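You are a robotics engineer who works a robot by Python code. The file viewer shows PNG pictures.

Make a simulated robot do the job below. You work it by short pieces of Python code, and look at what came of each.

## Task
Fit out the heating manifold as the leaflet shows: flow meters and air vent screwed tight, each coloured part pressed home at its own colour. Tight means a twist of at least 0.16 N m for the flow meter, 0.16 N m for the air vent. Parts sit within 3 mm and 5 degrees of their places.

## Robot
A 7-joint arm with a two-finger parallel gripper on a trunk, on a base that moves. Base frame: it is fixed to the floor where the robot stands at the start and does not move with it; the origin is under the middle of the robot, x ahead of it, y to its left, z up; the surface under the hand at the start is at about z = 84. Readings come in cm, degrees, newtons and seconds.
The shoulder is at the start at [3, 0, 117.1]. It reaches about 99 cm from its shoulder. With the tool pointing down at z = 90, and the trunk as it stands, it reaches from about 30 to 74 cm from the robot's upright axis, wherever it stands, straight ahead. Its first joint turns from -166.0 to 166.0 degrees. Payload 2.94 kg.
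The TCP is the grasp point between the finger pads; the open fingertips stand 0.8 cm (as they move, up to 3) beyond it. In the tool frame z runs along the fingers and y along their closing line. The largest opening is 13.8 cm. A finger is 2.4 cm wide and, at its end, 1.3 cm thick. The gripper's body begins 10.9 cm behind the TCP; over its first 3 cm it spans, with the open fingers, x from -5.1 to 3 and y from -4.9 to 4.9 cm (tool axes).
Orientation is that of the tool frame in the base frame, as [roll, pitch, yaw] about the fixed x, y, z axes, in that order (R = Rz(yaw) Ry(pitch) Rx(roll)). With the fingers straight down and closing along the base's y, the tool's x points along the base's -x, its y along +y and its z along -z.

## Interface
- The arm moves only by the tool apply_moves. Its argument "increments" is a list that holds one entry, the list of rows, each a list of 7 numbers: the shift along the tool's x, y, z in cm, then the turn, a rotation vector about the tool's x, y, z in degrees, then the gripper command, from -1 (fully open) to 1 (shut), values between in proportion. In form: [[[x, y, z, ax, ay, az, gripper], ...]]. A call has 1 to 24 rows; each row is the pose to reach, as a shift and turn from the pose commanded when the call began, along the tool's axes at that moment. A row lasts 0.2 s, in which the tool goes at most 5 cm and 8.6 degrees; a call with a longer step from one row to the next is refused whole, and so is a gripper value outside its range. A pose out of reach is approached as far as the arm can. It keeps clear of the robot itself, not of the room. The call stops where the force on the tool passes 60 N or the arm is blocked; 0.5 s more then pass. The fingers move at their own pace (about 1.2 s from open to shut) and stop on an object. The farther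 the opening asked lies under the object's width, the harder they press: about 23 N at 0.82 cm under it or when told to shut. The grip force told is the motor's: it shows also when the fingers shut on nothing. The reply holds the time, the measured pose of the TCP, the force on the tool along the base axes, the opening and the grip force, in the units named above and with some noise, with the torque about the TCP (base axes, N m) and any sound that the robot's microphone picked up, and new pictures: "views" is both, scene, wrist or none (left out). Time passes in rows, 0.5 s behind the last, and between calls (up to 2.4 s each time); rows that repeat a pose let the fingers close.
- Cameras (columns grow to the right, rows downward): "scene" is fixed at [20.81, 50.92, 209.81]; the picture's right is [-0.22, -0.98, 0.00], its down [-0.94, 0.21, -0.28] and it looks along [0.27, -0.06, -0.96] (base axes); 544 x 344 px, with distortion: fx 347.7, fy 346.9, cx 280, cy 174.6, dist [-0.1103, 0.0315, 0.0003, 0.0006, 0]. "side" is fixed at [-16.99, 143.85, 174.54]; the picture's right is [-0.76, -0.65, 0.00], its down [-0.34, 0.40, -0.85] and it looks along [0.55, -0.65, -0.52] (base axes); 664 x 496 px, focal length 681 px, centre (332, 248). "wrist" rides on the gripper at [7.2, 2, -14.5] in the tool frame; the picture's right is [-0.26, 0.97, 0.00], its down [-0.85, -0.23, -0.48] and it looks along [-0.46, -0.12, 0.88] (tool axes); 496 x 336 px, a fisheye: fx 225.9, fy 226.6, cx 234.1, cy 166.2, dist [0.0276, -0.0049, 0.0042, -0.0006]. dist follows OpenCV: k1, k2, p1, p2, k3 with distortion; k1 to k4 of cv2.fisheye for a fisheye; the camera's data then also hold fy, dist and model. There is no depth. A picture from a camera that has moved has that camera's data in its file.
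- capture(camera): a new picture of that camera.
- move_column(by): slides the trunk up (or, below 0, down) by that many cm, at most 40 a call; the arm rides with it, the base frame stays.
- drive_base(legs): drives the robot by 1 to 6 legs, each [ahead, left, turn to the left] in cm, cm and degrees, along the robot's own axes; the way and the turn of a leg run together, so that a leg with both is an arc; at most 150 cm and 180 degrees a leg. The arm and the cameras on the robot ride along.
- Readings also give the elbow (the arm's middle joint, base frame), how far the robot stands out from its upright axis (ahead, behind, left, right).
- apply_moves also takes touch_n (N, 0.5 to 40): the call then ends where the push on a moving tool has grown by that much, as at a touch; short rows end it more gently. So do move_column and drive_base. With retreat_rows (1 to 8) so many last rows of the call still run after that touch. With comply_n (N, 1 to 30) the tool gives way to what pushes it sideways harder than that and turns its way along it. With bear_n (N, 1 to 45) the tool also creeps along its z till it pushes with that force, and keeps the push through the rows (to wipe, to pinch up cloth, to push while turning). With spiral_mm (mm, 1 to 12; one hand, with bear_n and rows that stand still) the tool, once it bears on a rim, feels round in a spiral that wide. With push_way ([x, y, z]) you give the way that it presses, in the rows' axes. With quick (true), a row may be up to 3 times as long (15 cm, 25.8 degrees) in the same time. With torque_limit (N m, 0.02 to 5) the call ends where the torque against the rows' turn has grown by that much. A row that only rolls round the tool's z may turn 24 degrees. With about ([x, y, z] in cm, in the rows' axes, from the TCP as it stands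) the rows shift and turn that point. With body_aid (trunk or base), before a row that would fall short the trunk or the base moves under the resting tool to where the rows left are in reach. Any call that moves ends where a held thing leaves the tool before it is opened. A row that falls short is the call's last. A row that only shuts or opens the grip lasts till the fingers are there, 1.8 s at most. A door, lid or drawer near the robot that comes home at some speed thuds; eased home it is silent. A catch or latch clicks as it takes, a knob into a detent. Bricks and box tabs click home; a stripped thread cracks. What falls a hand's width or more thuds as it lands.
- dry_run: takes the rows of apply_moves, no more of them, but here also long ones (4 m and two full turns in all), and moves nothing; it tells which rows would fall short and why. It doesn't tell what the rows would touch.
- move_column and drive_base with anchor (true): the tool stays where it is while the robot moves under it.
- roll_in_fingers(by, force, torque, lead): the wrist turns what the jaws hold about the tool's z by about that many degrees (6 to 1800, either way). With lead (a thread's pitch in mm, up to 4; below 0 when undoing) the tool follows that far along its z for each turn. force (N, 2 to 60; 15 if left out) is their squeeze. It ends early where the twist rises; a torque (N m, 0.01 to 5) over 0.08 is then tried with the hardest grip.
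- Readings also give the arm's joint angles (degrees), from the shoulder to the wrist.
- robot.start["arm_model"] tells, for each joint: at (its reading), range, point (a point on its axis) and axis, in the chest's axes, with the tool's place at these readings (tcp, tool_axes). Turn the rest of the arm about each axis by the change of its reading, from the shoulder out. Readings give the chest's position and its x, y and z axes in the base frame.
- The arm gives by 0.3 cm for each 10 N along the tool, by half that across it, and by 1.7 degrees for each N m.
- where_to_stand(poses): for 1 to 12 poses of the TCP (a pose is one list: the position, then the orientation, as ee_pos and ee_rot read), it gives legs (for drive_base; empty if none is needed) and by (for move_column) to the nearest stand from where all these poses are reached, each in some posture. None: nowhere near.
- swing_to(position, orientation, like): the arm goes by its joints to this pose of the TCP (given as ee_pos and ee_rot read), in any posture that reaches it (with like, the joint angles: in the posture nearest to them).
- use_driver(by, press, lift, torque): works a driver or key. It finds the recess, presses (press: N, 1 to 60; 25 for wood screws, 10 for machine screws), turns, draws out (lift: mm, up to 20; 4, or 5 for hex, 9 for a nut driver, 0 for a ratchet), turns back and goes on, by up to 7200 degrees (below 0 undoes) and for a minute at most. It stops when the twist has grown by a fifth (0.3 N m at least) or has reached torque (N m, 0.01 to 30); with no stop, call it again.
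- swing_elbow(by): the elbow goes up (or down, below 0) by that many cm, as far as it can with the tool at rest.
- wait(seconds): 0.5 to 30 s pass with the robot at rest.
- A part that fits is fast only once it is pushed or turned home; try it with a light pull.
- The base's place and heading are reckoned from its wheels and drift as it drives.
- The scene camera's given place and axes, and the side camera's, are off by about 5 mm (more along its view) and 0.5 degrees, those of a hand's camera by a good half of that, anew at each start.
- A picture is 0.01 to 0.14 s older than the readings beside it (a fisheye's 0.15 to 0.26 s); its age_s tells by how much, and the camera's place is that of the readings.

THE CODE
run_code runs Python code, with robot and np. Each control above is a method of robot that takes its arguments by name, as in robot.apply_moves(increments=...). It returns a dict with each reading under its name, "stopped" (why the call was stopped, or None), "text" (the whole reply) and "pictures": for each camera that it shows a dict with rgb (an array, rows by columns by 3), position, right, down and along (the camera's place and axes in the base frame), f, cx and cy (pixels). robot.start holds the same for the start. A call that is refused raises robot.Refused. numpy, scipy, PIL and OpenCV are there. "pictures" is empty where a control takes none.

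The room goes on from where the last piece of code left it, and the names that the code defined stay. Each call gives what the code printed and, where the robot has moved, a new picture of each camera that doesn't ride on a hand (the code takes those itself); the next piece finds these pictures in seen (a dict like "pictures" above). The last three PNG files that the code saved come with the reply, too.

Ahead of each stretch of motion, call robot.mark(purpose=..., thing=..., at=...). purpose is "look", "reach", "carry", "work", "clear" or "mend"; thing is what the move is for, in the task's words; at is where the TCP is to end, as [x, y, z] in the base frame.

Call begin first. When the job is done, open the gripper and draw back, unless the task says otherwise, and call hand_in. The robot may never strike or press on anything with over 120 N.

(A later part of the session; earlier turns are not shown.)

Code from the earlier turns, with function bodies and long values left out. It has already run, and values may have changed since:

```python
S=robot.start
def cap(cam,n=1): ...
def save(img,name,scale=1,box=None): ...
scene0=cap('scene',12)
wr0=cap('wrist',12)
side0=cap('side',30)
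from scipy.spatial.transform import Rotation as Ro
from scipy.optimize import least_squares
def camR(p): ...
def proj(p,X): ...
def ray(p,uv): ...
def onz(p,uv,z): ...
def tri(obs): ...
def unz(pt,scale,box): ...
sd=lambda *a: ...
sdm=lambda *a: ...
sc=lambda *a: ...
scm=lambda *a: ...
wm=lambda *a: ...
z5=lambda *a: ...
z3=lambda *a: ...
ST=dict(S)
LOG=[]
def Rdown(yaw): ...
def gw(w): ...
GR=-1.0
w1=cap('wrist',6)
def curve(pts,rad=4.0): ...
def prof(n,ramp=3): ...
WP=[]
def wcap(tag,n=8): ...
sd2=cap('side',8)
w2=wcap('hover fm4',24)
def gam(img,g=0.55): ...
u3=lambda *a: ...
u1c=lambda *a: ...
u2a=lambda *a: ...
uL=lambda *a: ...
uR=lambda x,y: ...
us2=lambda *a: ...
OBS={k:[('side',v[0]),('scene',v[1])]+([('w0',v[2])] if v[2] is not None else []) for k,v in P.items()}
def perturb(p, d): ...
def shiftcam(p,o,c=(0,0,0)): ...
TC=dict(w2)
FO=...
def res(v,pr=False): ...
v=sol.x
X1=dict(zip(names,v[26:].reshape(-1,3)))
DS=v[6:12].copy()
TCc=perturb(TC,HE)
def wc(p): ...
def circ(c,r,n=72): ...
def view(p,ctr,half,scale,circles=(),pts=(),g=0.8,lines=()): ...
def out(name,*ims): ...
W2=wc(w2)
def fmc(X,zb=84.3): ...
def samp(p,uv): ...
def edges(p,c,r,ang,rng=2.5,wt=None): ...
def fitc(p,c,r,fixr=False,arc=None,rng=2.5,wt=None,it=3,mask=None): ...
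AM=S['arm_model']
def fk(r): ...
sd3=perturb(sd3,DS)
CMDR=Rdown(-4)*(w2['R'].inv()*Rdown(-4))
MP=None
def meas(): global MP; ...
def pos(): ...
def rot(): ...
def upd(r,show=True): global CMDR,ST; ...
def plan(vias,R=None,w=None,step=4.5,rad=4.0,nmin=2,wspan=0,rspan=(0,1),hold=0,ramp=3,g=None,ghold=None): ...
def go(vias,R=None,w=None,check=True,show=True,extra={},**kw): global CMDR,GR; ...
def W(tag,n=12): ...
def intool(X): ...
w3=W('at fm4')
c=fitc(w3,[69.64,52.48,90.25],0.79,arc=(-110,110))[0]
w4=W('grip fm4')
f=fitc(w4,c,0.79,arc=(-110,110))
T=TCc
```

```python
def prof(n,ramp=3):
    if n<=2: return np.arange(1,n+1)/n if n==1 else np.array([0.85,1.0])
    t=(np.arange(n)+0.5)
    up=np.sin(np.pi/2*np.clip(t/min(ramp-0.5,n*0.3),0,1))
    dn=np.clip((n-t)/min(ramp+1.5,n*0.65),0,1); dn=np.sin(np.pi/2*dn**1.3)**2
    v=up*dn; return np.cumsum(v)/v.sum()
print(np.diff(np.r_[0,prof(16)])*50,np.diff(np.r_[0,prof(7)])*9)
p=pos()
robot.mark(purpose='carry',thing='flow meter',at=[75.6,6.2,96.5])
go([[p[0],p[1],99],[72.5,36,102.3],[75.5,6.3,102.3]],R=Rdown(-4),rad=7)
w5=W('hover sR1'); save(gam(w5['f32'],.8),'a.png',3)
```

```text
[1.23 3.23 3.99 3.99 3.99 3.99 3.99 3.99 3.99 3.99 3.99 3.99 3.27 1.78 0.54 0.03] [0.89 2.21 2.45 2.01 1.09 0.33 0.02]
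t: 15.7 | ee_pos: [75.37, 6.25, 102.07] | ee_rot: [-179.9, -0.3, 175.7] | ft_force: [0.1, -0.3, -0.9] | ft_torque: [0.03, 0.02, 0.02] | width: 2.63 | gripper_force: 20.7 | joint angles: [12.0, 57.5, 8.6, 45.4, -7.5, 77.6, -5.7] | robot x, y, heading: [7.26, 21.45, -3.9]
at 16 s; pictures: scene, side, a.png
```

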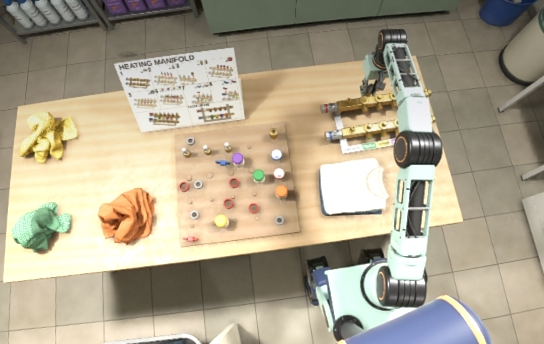

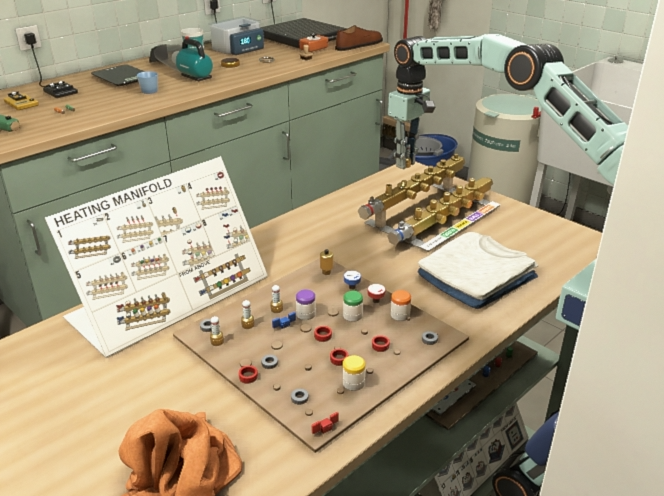

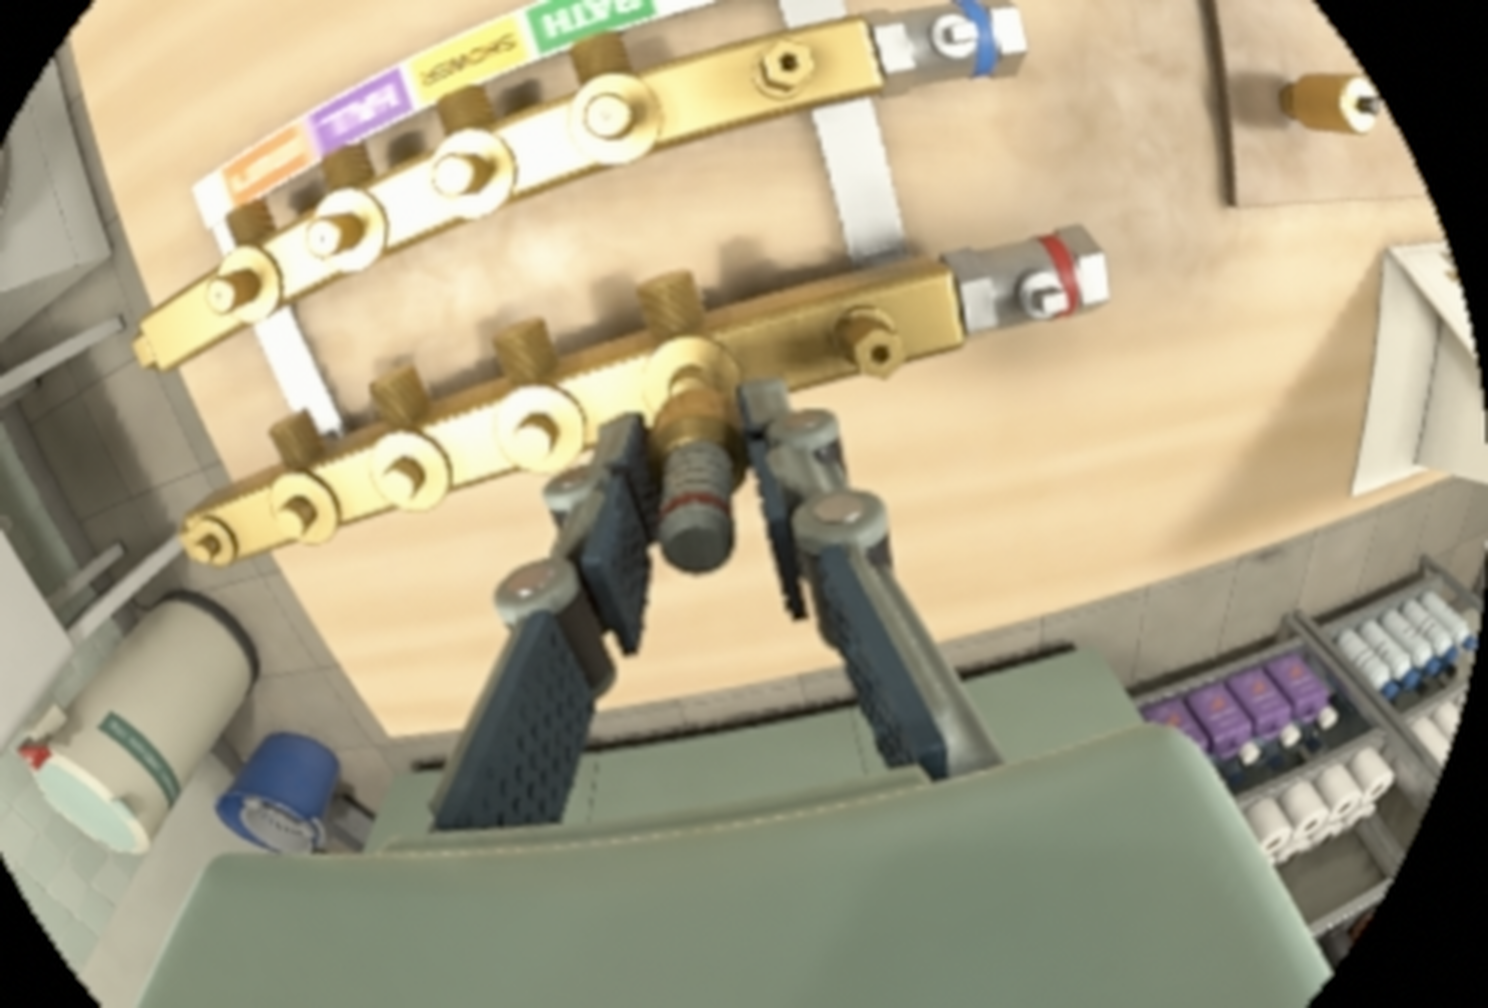

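```python
w5=W('hover sR1',24)
save(gam(w5['f32'],1.3),'a.png',8,(50,85,260,195))
save(gam(w5['f32'],1.3),'b.png',8,(60,10,260,115))
save(gam(w5['f32'],1.0),'c.png',9,(240,0,385,135))
```

```text
at 16 s; pictures: a.png, b.png, c.png
```

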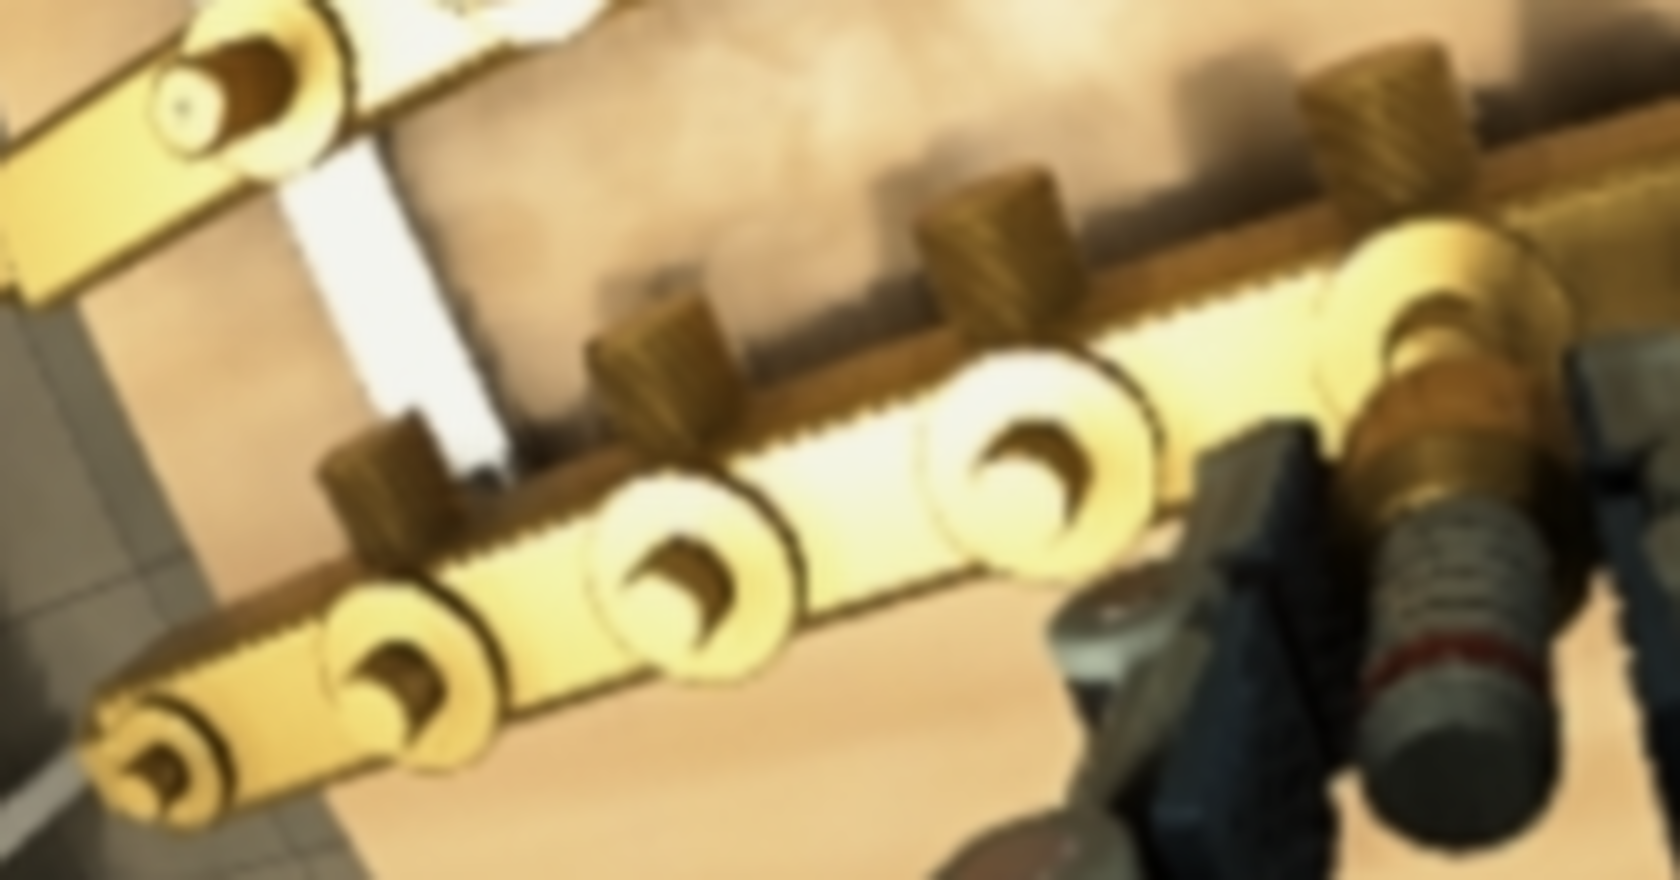

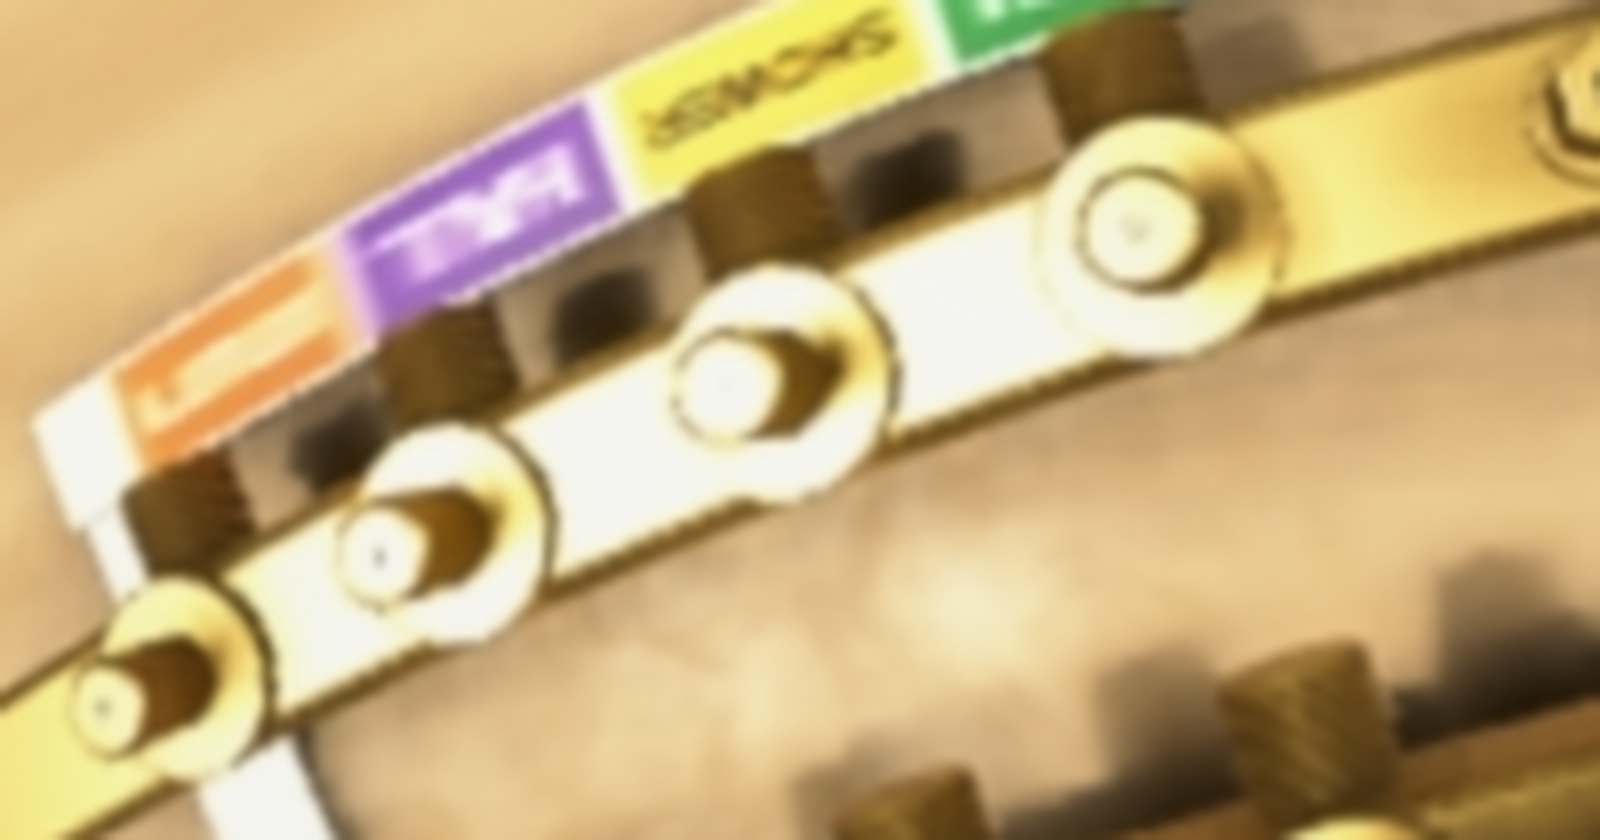

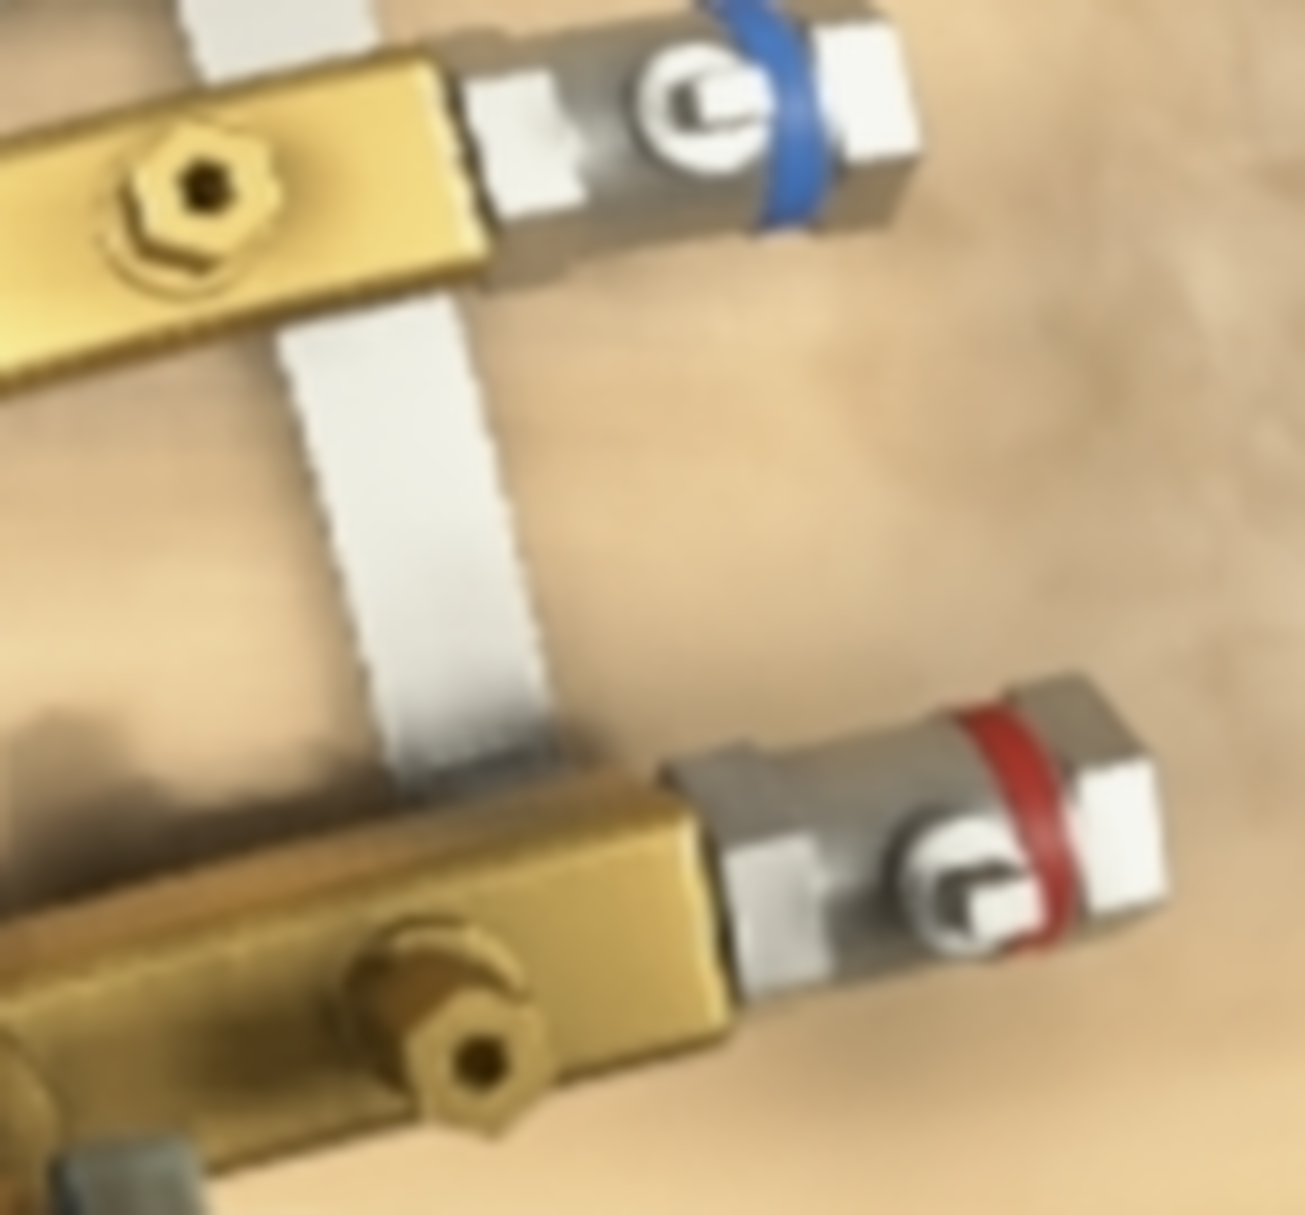

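```python
ua=lambda *a: unz(a,8,(50,85)); ub=lambda *a: unz(a,8,(60,10)); uc=lambda *a: unz(a,9,(240,0)); u4=lambda x,y: unz((x-992,y),2,(0,0)); u3b=lambda *a: unz(a,2,(0,0))
OB={k:list(v) for k,v in OBS.items()}
for k in('stR','stB'): OB[k]=[o for o in OB[k] if o[0]!='scene']
for k,uv in dict(sR2=ua(1017,505),sR3=ua(657,620),sR4=ua(370,718),sV=ua(135,797),fR1=ua(1441,342),fR2=ua(1040,465),fR3=ua(693,578),fR4=ua(413,678),fV=ua(160,768),
   sB1=ub(1136,230),sB2=ub(724,386),sB3=ub(380,555),sB4=ub(104,708),fB1=ub(1158,237),fB2=ub(782,384),fB3=ub(455,533),fB4=ub(183,678),
   wB=uc(206,187),wR=uc(482,1064),stB=uc(740,90),stR=uc(1003,912),vent=u3(1376,104),lab2=ub(32,418)).items(): OB.setdefault(k,[]).append(('w5',uv))
for k,uv in dict(thB=u4(1170,250),thR=u4(1106,72),purple=u4(1566,137),fm3=u4(1703,309),fm2=u4(1877,266),g1=u4(1877,305),vent=u4(1233,470),hB=u4(1706,115)).items(): OB[k].append(('w4',uv))
for k,uv in dict(thB=u3b(178,247),thR=u3b(118,71),purple=u3b(564,133),fm3=u3b(699,298),fm2=u3b(872,258),g1=u3b(876,297),vent=u3b(240,462),hB=u3b(701,110),fm4=u3b(458,350)).items(): OB[k].append(('w3',uv))
for k,uv in dict(fR1=sdm(428,362),fR2=sdm(536,306),fR3=sdm(640,250),fR4=sdm(739,198),fB1=sdm(664,545),fB2=sdm(772,484),fB3=sdm(874,428),fB4=sdm(972,370)).items(): OB[k].append(('side',uv))
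def manif(m):
    x,y,a,s,d,vV,vw,vs,zfR,zsR,zsV,zwR,zstR,dz,zsB,zfV=m
    Rz=Ro.from_euler('z',a,degrees=True); F=lambda u,v,z: Rz.apply([u,v,z])+[x,y,0]; D={}
    for i in range(4):
        D[f'fR{i+1}']=F(0,-i*s,zfR); D[f'sR{i+1}']=F(0,-i*s,zsR); D[f'fB{i+1}']=F(-d,-i*s,zfR-dz); D[f'sB{i+1}']=F(-d,-i*s,zsB)
    D.update(sV=F(0,vV,zsV),fV=F(0,vV,zfV),wR=F(0,vw,zwR),wB=F(-d,vw,zwR-dz),stR=F(0,vs,zstR),stB=F(-d,vs,zstR-dz))
    return D
m0=np.array([75.6,6.2,-2.6,6,10,-25,6.4,13,93,94,93.6,95.1,94.1,3.5,91.4,93.])
tn=[k for k in OB if k not in manif(m0)]
WS={'w0':wr0,'w1':w1,'w2':w2,'w3':w3,'w4':w4,'w5':w5}; SG={'w0':.06,'w1':.15,'w2':.6,'w3':.6,'w4':.07,'w5':.07}
def wpose(p,T,d):
    q=dict(p); R=Ro.from_rotvec(d[3:],degrees=True)*p['R']; q['position']=p['ee']+d[:3]+R.apply(T['position'])
    for k in('right','down','along'): q[k]=R.apply(T[k])
    return q
def unpack(v):
    he,ds,dc,od,fg,m=v[:6],v[6:12],v[12:18],v[18:21],v[21:26],v[26:42]; dp=v[42:78].reshape(6,6); Xs=dict(zip(tn,v[78:].reshape(-1,3))); Xs.update(manif(m))
    T=perturb(TC,he); C={k:wpose(p,T,d) for (k,p),d in zip(WS.items(),dp)}; C['w0']=shiftcam(C['w0'],od); C['side']=perturb(side0,ds); C['scene']=perturb(scene0,dc)
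    return he,ds,dc,od,fg,m,dp,Xs,T,C
def res(v,pr=False):
    he,ds,dc,od,fg,m,dp,Xs,T,C=unpack(v)
    r=[he/0.3,ds/[.5,.5,1,.5,.5,.5],dc/[.5,.5,1,.5,.5,.5],od/0.5,[(fg[0]-1.2)/0.05,fg[4]/0.05,(fg[1]-.8)/.05]]
    r+=[d/np.r_[[SG[k]]*3,[.15]*3] for k,d in zip(WS,dp)]
    for c in C:
        ks=[(k,uv) for k in OB for cc,uv in OB[k] if cc==c]
        e=proj(C[c],[Xs[k] for k,_ in ks])-[uv for _,uv in ks]; r.append(e.ravel()/0.4)
        if pr: print(c,np.round(e.std(),2),[(k,ee.round(1).tolist()) for (k,_),ee in zip(ks,e) if np.abs(ee).max()>0.8])
    r.append((proj(T,[[sx*fg[0],sy*(w/2+fg[4]),(fg[1] if w>10 else fg[2])-root*fg[3]] for w,sy,sx,root,uv in FO])-[f[4] for f in FO]).ravel()/0.5)
    return np.concatenate(r)
v0=np.r_[v[:26],m0,np.zeros(36),np.array([X1[k] for k in tn]).ravel()]
sol=least_squares(res,v0,loss='soft_l1'); vv=sol.x; res(vv,True); sg=np.sqrt(np.diag(np.linalg.inv(sol.jac.T@sol.jac)))
he,ds,dc,od,fg,m,dp,Xs,T,C=unpack(vv)
print('he',he,sg[:6],'T',T['position']);print(ds,dc,od,fg);print('m',m,'\n',sg[26:42]);print(dp)
for k in tn: print(k,Xs[k])
```

```text
w0 0.18 []
w1 0.34 [('wR', [-0.1, -1.1]), ('stB', [1.2, -0.2])]
w2 0.2 []
w3 0.19 []
w4 0.31 []
w5 0.25 []
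side 0.24 [('hB', [-0.8, -0.6])]
scene 0.24 [('c1', [-0.2, 1.0])]
he [ 0.03  0.04  0.09  0.04 -0.03 -0.1 ] [0.05 0.06 0.13 0.17 0.14 0.09] T [  7.05   2.07 -14.47]
[ 0.21  0.26 -0.83  0.14  0.03  0.25] [-0.28  0.12 -1.88 -0.19  0.05 -0.1 ] [ 0.07 -0.11  0.17] [1.14 0.8  2.97 3.42 0.11]
m [ 75.71   5.76  -2.7    6.03  10.07 -24.83   6.53  13.42  92.89  94.26  93.91  95.3   94.37   3.46  91.61  93.  ] 
 [0.1  0.1  0.13 0.02 0.04 0.16 0.04 0.07 0.19 0.19 0.23 0.18 0.18 0.07 0.19 0.25]
[[ 0.   -0.    0.01 -0.02 -0.02  0.02]
 [ 0.09 -0.17  0.28  0.01 -0.06 -0.08]
 [-0.05 -0.16  0.3  -0.02  0.02 -0.03]
 [ 0.04 -0.05  0.53 -0.04  0.05 -0.01]
 [ 0.01 -0.02  0.02 -0.05 -0.    0.09]
 [-0.02  0.06 -0.23  0.14 -0.02 -0.04]]
fm1 [71.91 76.42 90.71]
fm2 [71.2  68.44 90.63]
fm3 [70.51 60.48 90.62]
fm4 [69.75 52.46 90.61]
vent [71.7  42.25 90.93]
thB [63.29 42.98 87.95]
thR [55.87 43.71 87.98]
purple [64.43 57.47 89.97]
green [56.4  51.23 89.97]
orange [48.72 44.38 89.93]
yellow [42.83 67.65 90.09]
r1 [59.3  79.55 86.13]
r2 [56.6  60.81 86.01]
r3 [49.3  64.25 86.09]
r4 [45.56 55.57 86.06]
g1 [77.1  74.4  85.72]
g2 [58.94 74.15 85.77]
g3 [47.86 77.38 85.72]
g4 [39.12 47.3  85.52]
hB [65.26 63.58 86.51]
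hR [39.16 79.98 86.4 ]
c1 [81.17 80.61 84.68]
c2 [37.65 84.47 84.13]
c3 [33.62 40.64 83.96]
lab1 [59.27 17.64 84.41]
lab2 [ 57.58 -16.44  84.49]
at 16 s; pictures: none, as the robot has not moved
```

```python
TCc=T; sideC=C['side']; sceneC=C['scene']; XT={k:Xs[k].copy() for k in tn}
w5=wc(WP[-1])
pk={k:uv for k in OB for cc,uv in OB[k] if cc=='w5' and k in manif(m)}
def f(z):
    mm=np.r_[z[:3],6,10,z[3:]]; D=manif(mm)
    pri=(z[3:]-np.r_[m[5:8]*6/6.03,m[8:13]+z[6]-m[8],m[13],m[14:]+z[6]-m[8]])/0.1
    return np.r_[((proj(w5,[D[k] for k in pk])-list(pk.values()))/0.3).ravel(),pri]
s=least_squares(f,np.r_[m[:3],m[5:]],loss='soft_l1'); MM=np.r_[s.x[:3],6,10,s.x[3:]]; print(MM,np.std(s.fun)*.3); MD=manif(MM)
for k in('fR1','fR2','fR3','fR4','fB1','fB2','fB3','fB4'):
    print(k,MD[k],fitc(w5,MD[k],1.85,rng=1.5,arc=(-280,-80) if k=='fR1' else None))
for k in('sR2','sR3','sB1','sB2','sB3'): print(k,MD[k],fitc(w5,MD[k],0.68,rng=1.2))
ft=fitc(w5,pos()+[0,0,2.6],0.79,arc=(-110,110),rng=3); print(ft,intool(ft[0]))
out('a.png',view(w5,MD['fR2']+[-3,2,0],(110,75),7,[(MD[k],1.85) for k in MD if k[:2] in('fR','fB')]+[(MD[k],.68) for k in MD if k[:2] in('sR','sB')]+[(ft[0],ft[1])],g=1.1))
```

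```text
[ 75.68   5.7   -2.64   6.    10.   -24.75   6.51  13.37  93.24  94.66  94.29  95.61  94.74   3.47  92.04  93.36] 0.19298382623447166
fR1 [75.68  5.7  93.24] (array([75.72,  5.66, 93.24]), 1.792, 0.019)
fR2 [75.41 -0.29 93.24] (array([75.4 , -0.37, 93.24]), 1.756, 0.03)
fR3 [75.13 -6.29 93.24] (array([75.1 , -6.36, 93.24]), 1.73, 0.018)
fR4 [ 74.85 -12.28  93.24] (array([ 74.83, -12.36,  93.24]), 1.72, 0.017)
fB1 [65.69  6.16 89.76] (array([65.67,  6.15, 89.76]), 1.758, 0.036)
fB2 [65.42  0.17 89.76] (array([65.43,  0.23, 89.76]), 1.814, 0.027)
fB3 [65.14 -5.83 89.76] (array([65.11, -5.95, 89.76]), 1.782, 0.014)
fB4 [ 64.86 -11.82  89.76] (array([ 64.85, -11.92,  89.76]), 1.766, 0.027)
sR2 [75.41 -0.29 94.66] (array([75.35, -0.22, 94.66]), 0.643, 0.022)
sR3 [75.13 -6.29 94.66] (array([75.21, -6.24, 94.66]), 0.742, 0.025)
sB1 [65.69  6.16 92.04] (array([65.73,  6.2 , 92.04]), 0.695, 0.013)
sB2 [65.42  0.17 92.04] (array([65.44,  0.24, 92.04]), 0.682, 0.021)
sB3 [65.14 -5.83 92.04] (array([65.17, -5.76, 92.04]), 0.674, 0.014)
(array([ 75.41,   6.18, 104.73]), 0.791, 0.006) [-0.04 -0.02 -2.6 ]
at 16 s; pictures: a.png
```

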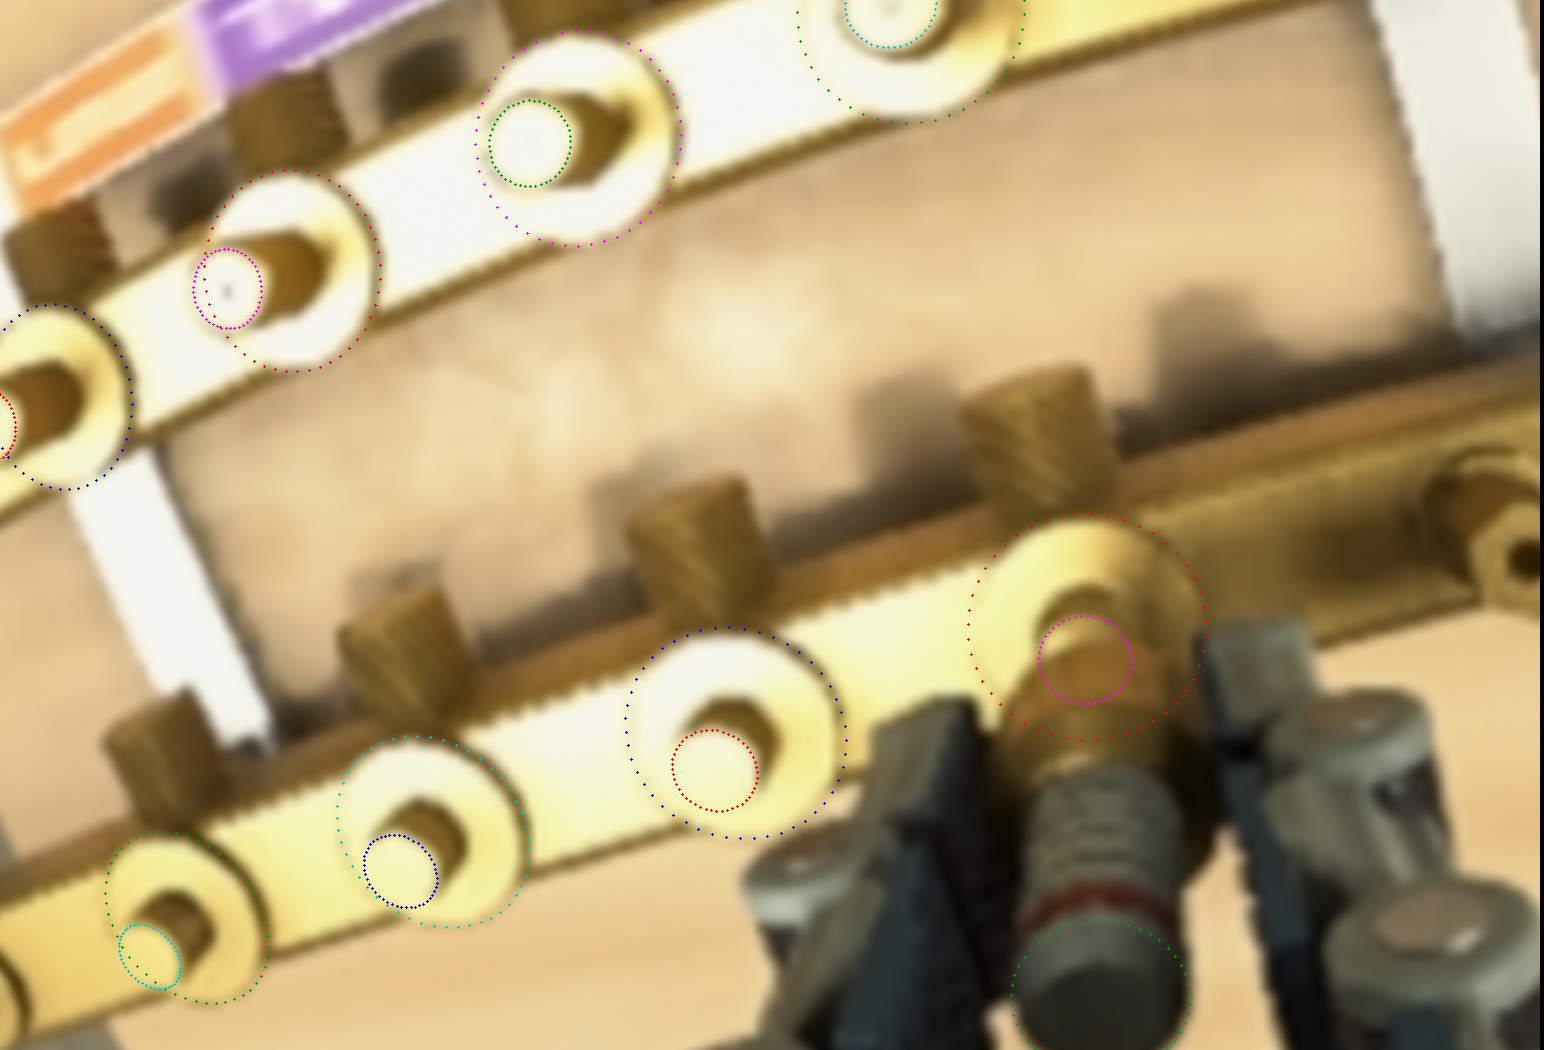

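```python
def bear(n,spiral=None,rows=4,**kw):
    a=dict(increments=[[[0,0,0,0,0,0,GR]]*rows],bear_n=n,views='none',**kw)
    if spiral: a['spiral_mm']=spiral
    return upd(robot.apply_moves(**a))
tg=np.array([75.70,5.68])
robot.mark(purpose='carry',thing='flow meter',at=[*tg,97.8])
go([[*tg,100.5],[*tg,98.6]],R=Rdown(-4),step=1.5,rad=1.5)
w6=W('above sR1'); print(pos())
for k in('fR2','fR3','fB1','fB2'): print(k,MD[k],fitc(w6,MD[k],1.78,rng=2))
r=bear(8,4)
w7=W('on sR1'); sd=perturb(cap('side',8),ds)
out('a.png',view(w6,MD['fR1'],(60,50),6,[(MD[k],1.8) for k in('fR1','fR2')]),view(w7,MD['fR1'],(60,50),6,[(MD[k],1.8) for k in('fR1','fR2')]))
out('b.png',view(sd,MD['sR1'],(36,30),14))
```

```text
t: 16.9 | ee_pos: [75.87, 5.71, 98.77] | ee_rot: [-179.9, -0.2, 175.7] | ft_force: [0.6, -0.5, 0.3] | ft_torque: [-0.01, 0.03, 0.01] | width: 2.63 | gripper_force: 21.0 | joint angles: [12.2, 60.6, 8.3, 45.2, -7.6, 74.8, -5.9] | robot x, y, heading: [7.26, 21.45, -3.9]
[75.84  5.67 98.74]
fR2 [75.41 -0.29 93.24] (array([75.37, -0.05, 93.24]), 1.727, 0.014)
fR3 [75.13 -6.29 93.24] (array([75.08, -6.03, 93.24]), 1.729, 0.017)
fB1 [65.69  6.16 89.76] (array([65.7 ,  6.38, 89.76]), 1.752, 0.03)
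fB2 [65.42  0.17 89.76] (array([65.42,  0.36, 89.76]), 1.758, 0.021)
t: 35.0 | ee_pos: [75.95, 5.99, 96.67] | ee_rot: [-179.9, 0.7, 176.9] | ft_force: [4.6, -6.2, 7.9] | mean force: [-0.23, 1.59, 6.71] | ft_torque: [0.02, 0.0, 0.09] | width: 2.52 | gripper_force: 18.3 | joint angles: [12.1, 60.8, 8.0, 48.4, -7.4, 70.4, -6.8] | the tool went since the first touch: [0.18, 0.01, -0.4] | robot x, y, heading: [7.27, 21.44, -3.9]
at 35 s; pictures: scene, side, a.png, b.png
```

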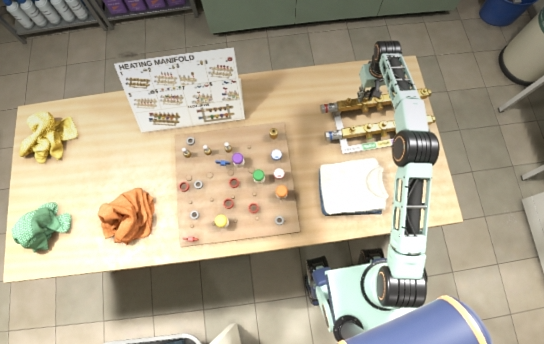

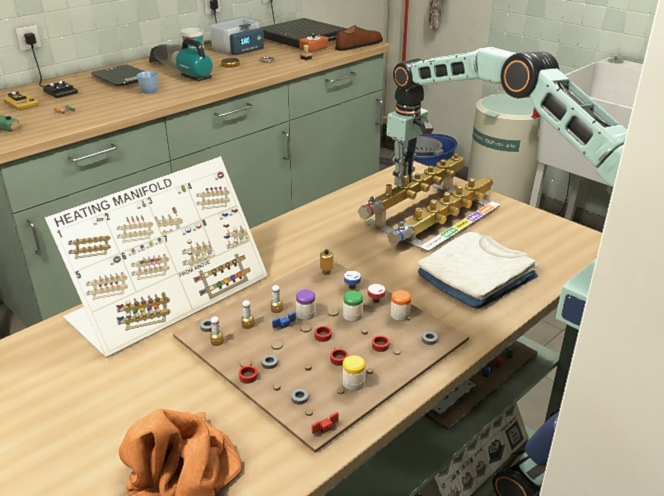

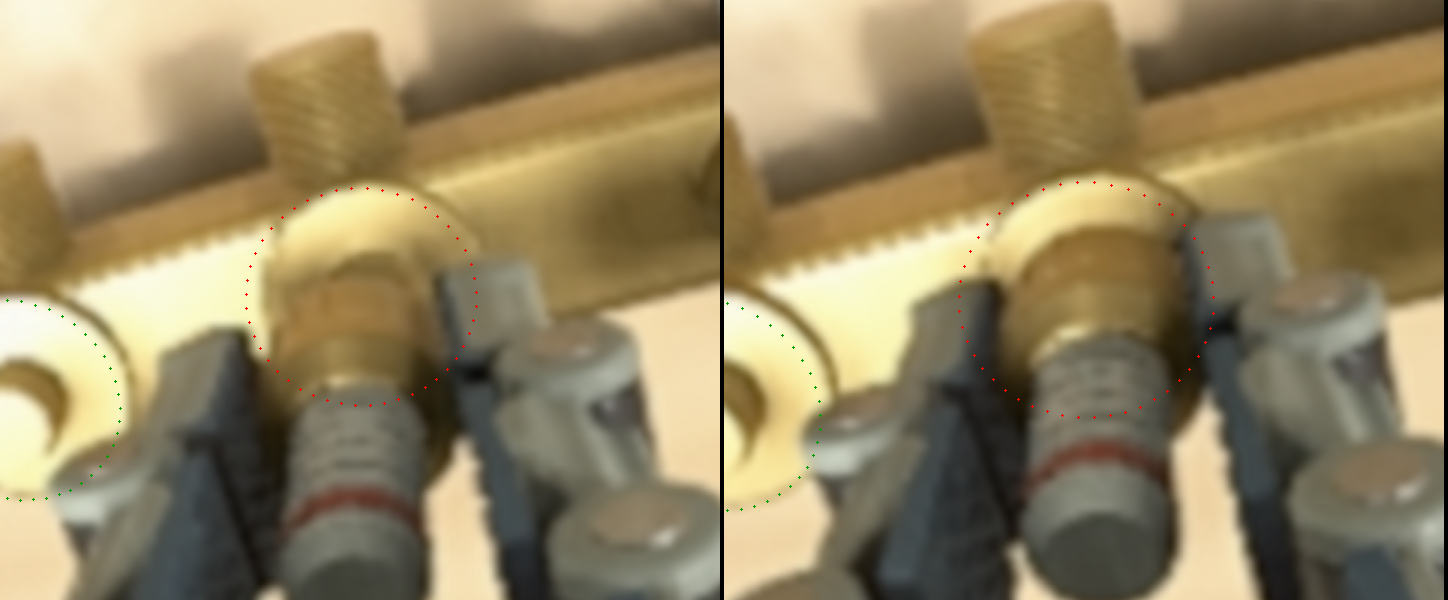

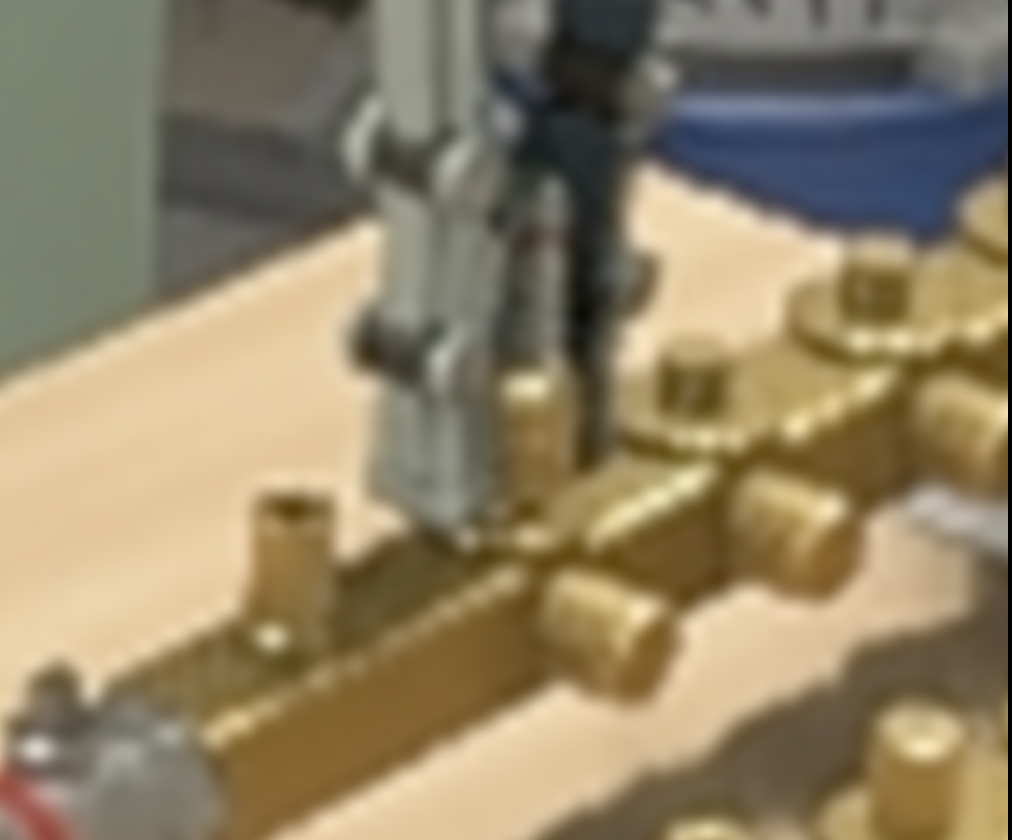

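```python
print(r['text']); print(pos(),rot().as_euler('xyz',degrees=True))
w7=W('on sR1',20)
for k in('fR2','fR3','fB1','fB2'): print(k,MD[k],fitc(w7,MD[k]+[0,.25,0],1.75,rng=2))
for k in('wR','wB'): print(k,MD[k],fitc(w7,MD[k]+[0,.25,0],0.35,rng=3))
for z in (2.6,2.8,3.0,3.2):
    ft=fitc(w7,pos()+[0,0,z],0.79,arc=(-110,110),rng=4); print(z,ft,intool(ft[0]))
fl=fitc(w7,MD['fR1']+[0,.25,0],1.75,arc=(130,230),fixr=True); print(fl)
out('a.png',view(w7,pos()-[0,0,1],(60,60),8,[(MD['fR1']+[0,.27,0],1.75),([75.68,5.97,93.9],1.2),([75.68,5.97,95.4],1.35),([75.68,5.97,99.6],.79)],g=.7))
```

```text
t: 35.0
ee_pos: [75.95, 5.99, 96.67]
ee_rot: [-179.9, 0.7, 176.9]
ft_force: [4.6, -6.2, 7.9]
mean force: [-0.23, 1.59, 6.71]
ft_torque: [0.02, 0.0, 0.09]
width: 2.52
gripper_force: 18.3
joint angles: [12.1, 60.8, 8.0, 48.4, -7.4, 70.4, -6.8]
elbow: [42.0, 12.29, 131.88]
joints allow a turn about the tool's z of: [190.0, -180.0]
the tool went since the first touch: [0.18, 0.01, -0.4]
trunk travel left (down, up): [-39.2, 6.2]
robot x, y, heading: [7.27, 21.44, -3.9]
stands out: [74.8, 28.3, 28.3, 28.3]
chest position: [7.06, 21.36, 117.08]
chest axes: [[0.9973, -0.073, 0.0003], [0.073, 0.9973, 0.0005], [-0.0004, -0.0004, 1.0]]
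stops so far: 1
[75.89  5.96 96.53] [-179.92    0.8   176.87]
fR2 [75.41 -0.29 93.24] (array([75.32, -0.01, 93.24]), 1.73, 0.012)
fR3 [75.13 -6.29 93.24] (array([75.02, -6.02, 93.24]), 1.733, 0.012)
fB1 [65.69  6.16 89.76] (array([65.65,  6.42, 89.76]), 1.758, 0.023)
fB2 [65.42  0.17 89.76] (array([65.36,  0.42, 89.76]), 1.759, 0.011)
wR [75.98 12.2  95.61] (array([75.88, 12.44, 95.61]), 0.307, 0.008)
wB [65.99 12.66 92.13] (array([65.99, 12.91, 92.13]), 0.317, 0.009)
2.6 (array([75.97,  5.9 , 99.13]), 0.809, 0.008) [-0.12 -0.06 -2.6 ]
2.8 (array([75.85,  5.94, 99.33]), 0.796, 0.008) [ 0.   -0.03 -2.8 ]
3.0 (array([75.73,  5.98, 99.53]), 0.782, 0.008) [ 0.13  0.01 -3.  ]
3.2 (array([75.6 ,  6.03, 99.73]), 0.769, 0.008) [ 0.25  0.05 -3.2 ]
(array([75.62,  5.98, 93.24]), 1.75, 0.016)
at 35 s; pictures: a.png
```

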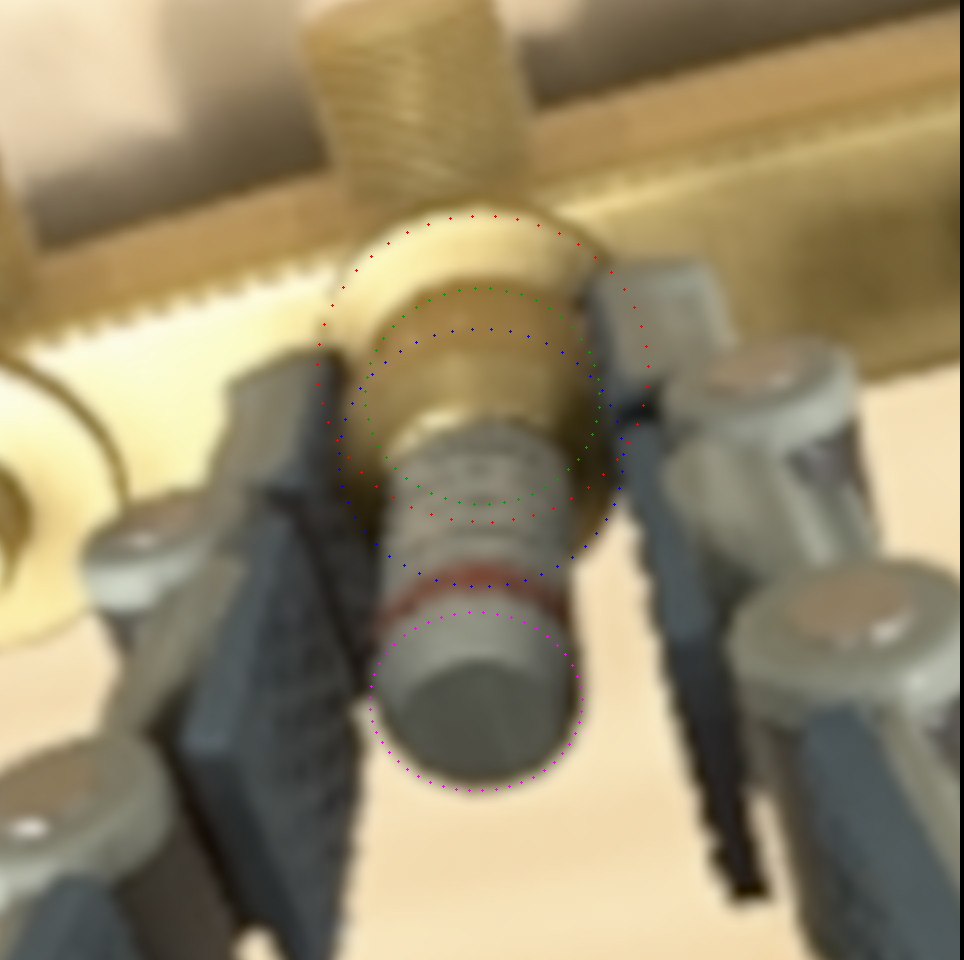

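```python
def unload():
    "take the arm's give out of the position estimate (the rows start from the commanded pose)"
    global MP
    F=np.array(ST['ft_force']); MP=(MP[0]-F*[0.015,0.015,0.03],MP[1])
unload()
robot.mark(purpose='work',thing='flow meter',at=[75.63,5.98,96.7])
go([[75.63,5.98,97.05]],R=Rdown(-4),w=3.4,nmin=4)
w8=W('recentred'); print(pos())
for k in('fR2','fB1'): print(k,MD[k],fitc(w8,MD[k]+[0,.25,0],1.75,rng=2))
print(fitc(w8,MD['fR1']+[0,.25,0],1.75,arc=(130,230),fixr=True))
for z in (99.4,99.6,99.8):
    ft=fitc(w8,[75.63,5.98,z],0.79,arc=(-110,110),rng=4); print(z,ft,intool(ft[0]))
out('a.png',view(w8,pos()-[0,0,1],(60,60),8,[(MD['fR1']+[0,.27,0],1.75),([*pos()[:2],93.9],1.2),([*pos()[:2],95.4],1.35),([*pos()[:2],99.6],.79)],g=.7))
```

```text
t: 36.0 | ee_pos: [75.71, 6.36, 96.87] | ee_rot: [179.4, 0.4, 176.9] | ft_force: [-0.2, 0.7, -0.6] | ft_torque: [0.0, 0.01, -0.01] | width: 3.39 | gripper_force: 0.0 | joint angles: [12.2, 60.0, 8.3, 49.3, -7.0, 70.7, -6.8] | robot x, y, heading: [7.26, 21.45, -3.9]
[75.63  6.4  96.86]
fR2 [75.41 -0.29 93.24] (array([75.47, -0.  , 93.24]), 1.743, 0.019)
fB1 [65.69  6.16 89.76] (array([65.73,  6.45, 89.76]), 1.762, 0.02)
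(array([75.76,  6.  , 93.24]), 1.75, 0.018)
99.4 (array([75.88,  5.87, 99.4 ]), 0.91, 0.022) [-0.3  -0.5  -2.55]
99.6 (array([75.86,  5.98, 99.6 ]), 0.783, 0.008) [-0.28 -0.38 -2.75]
99.8 (array([75.74,  6.03, 99.8 ]), 0.77, 0.007) [-0.15 -0.34 -2.95]
at 36 s; pictures: scene, side, a.png
```

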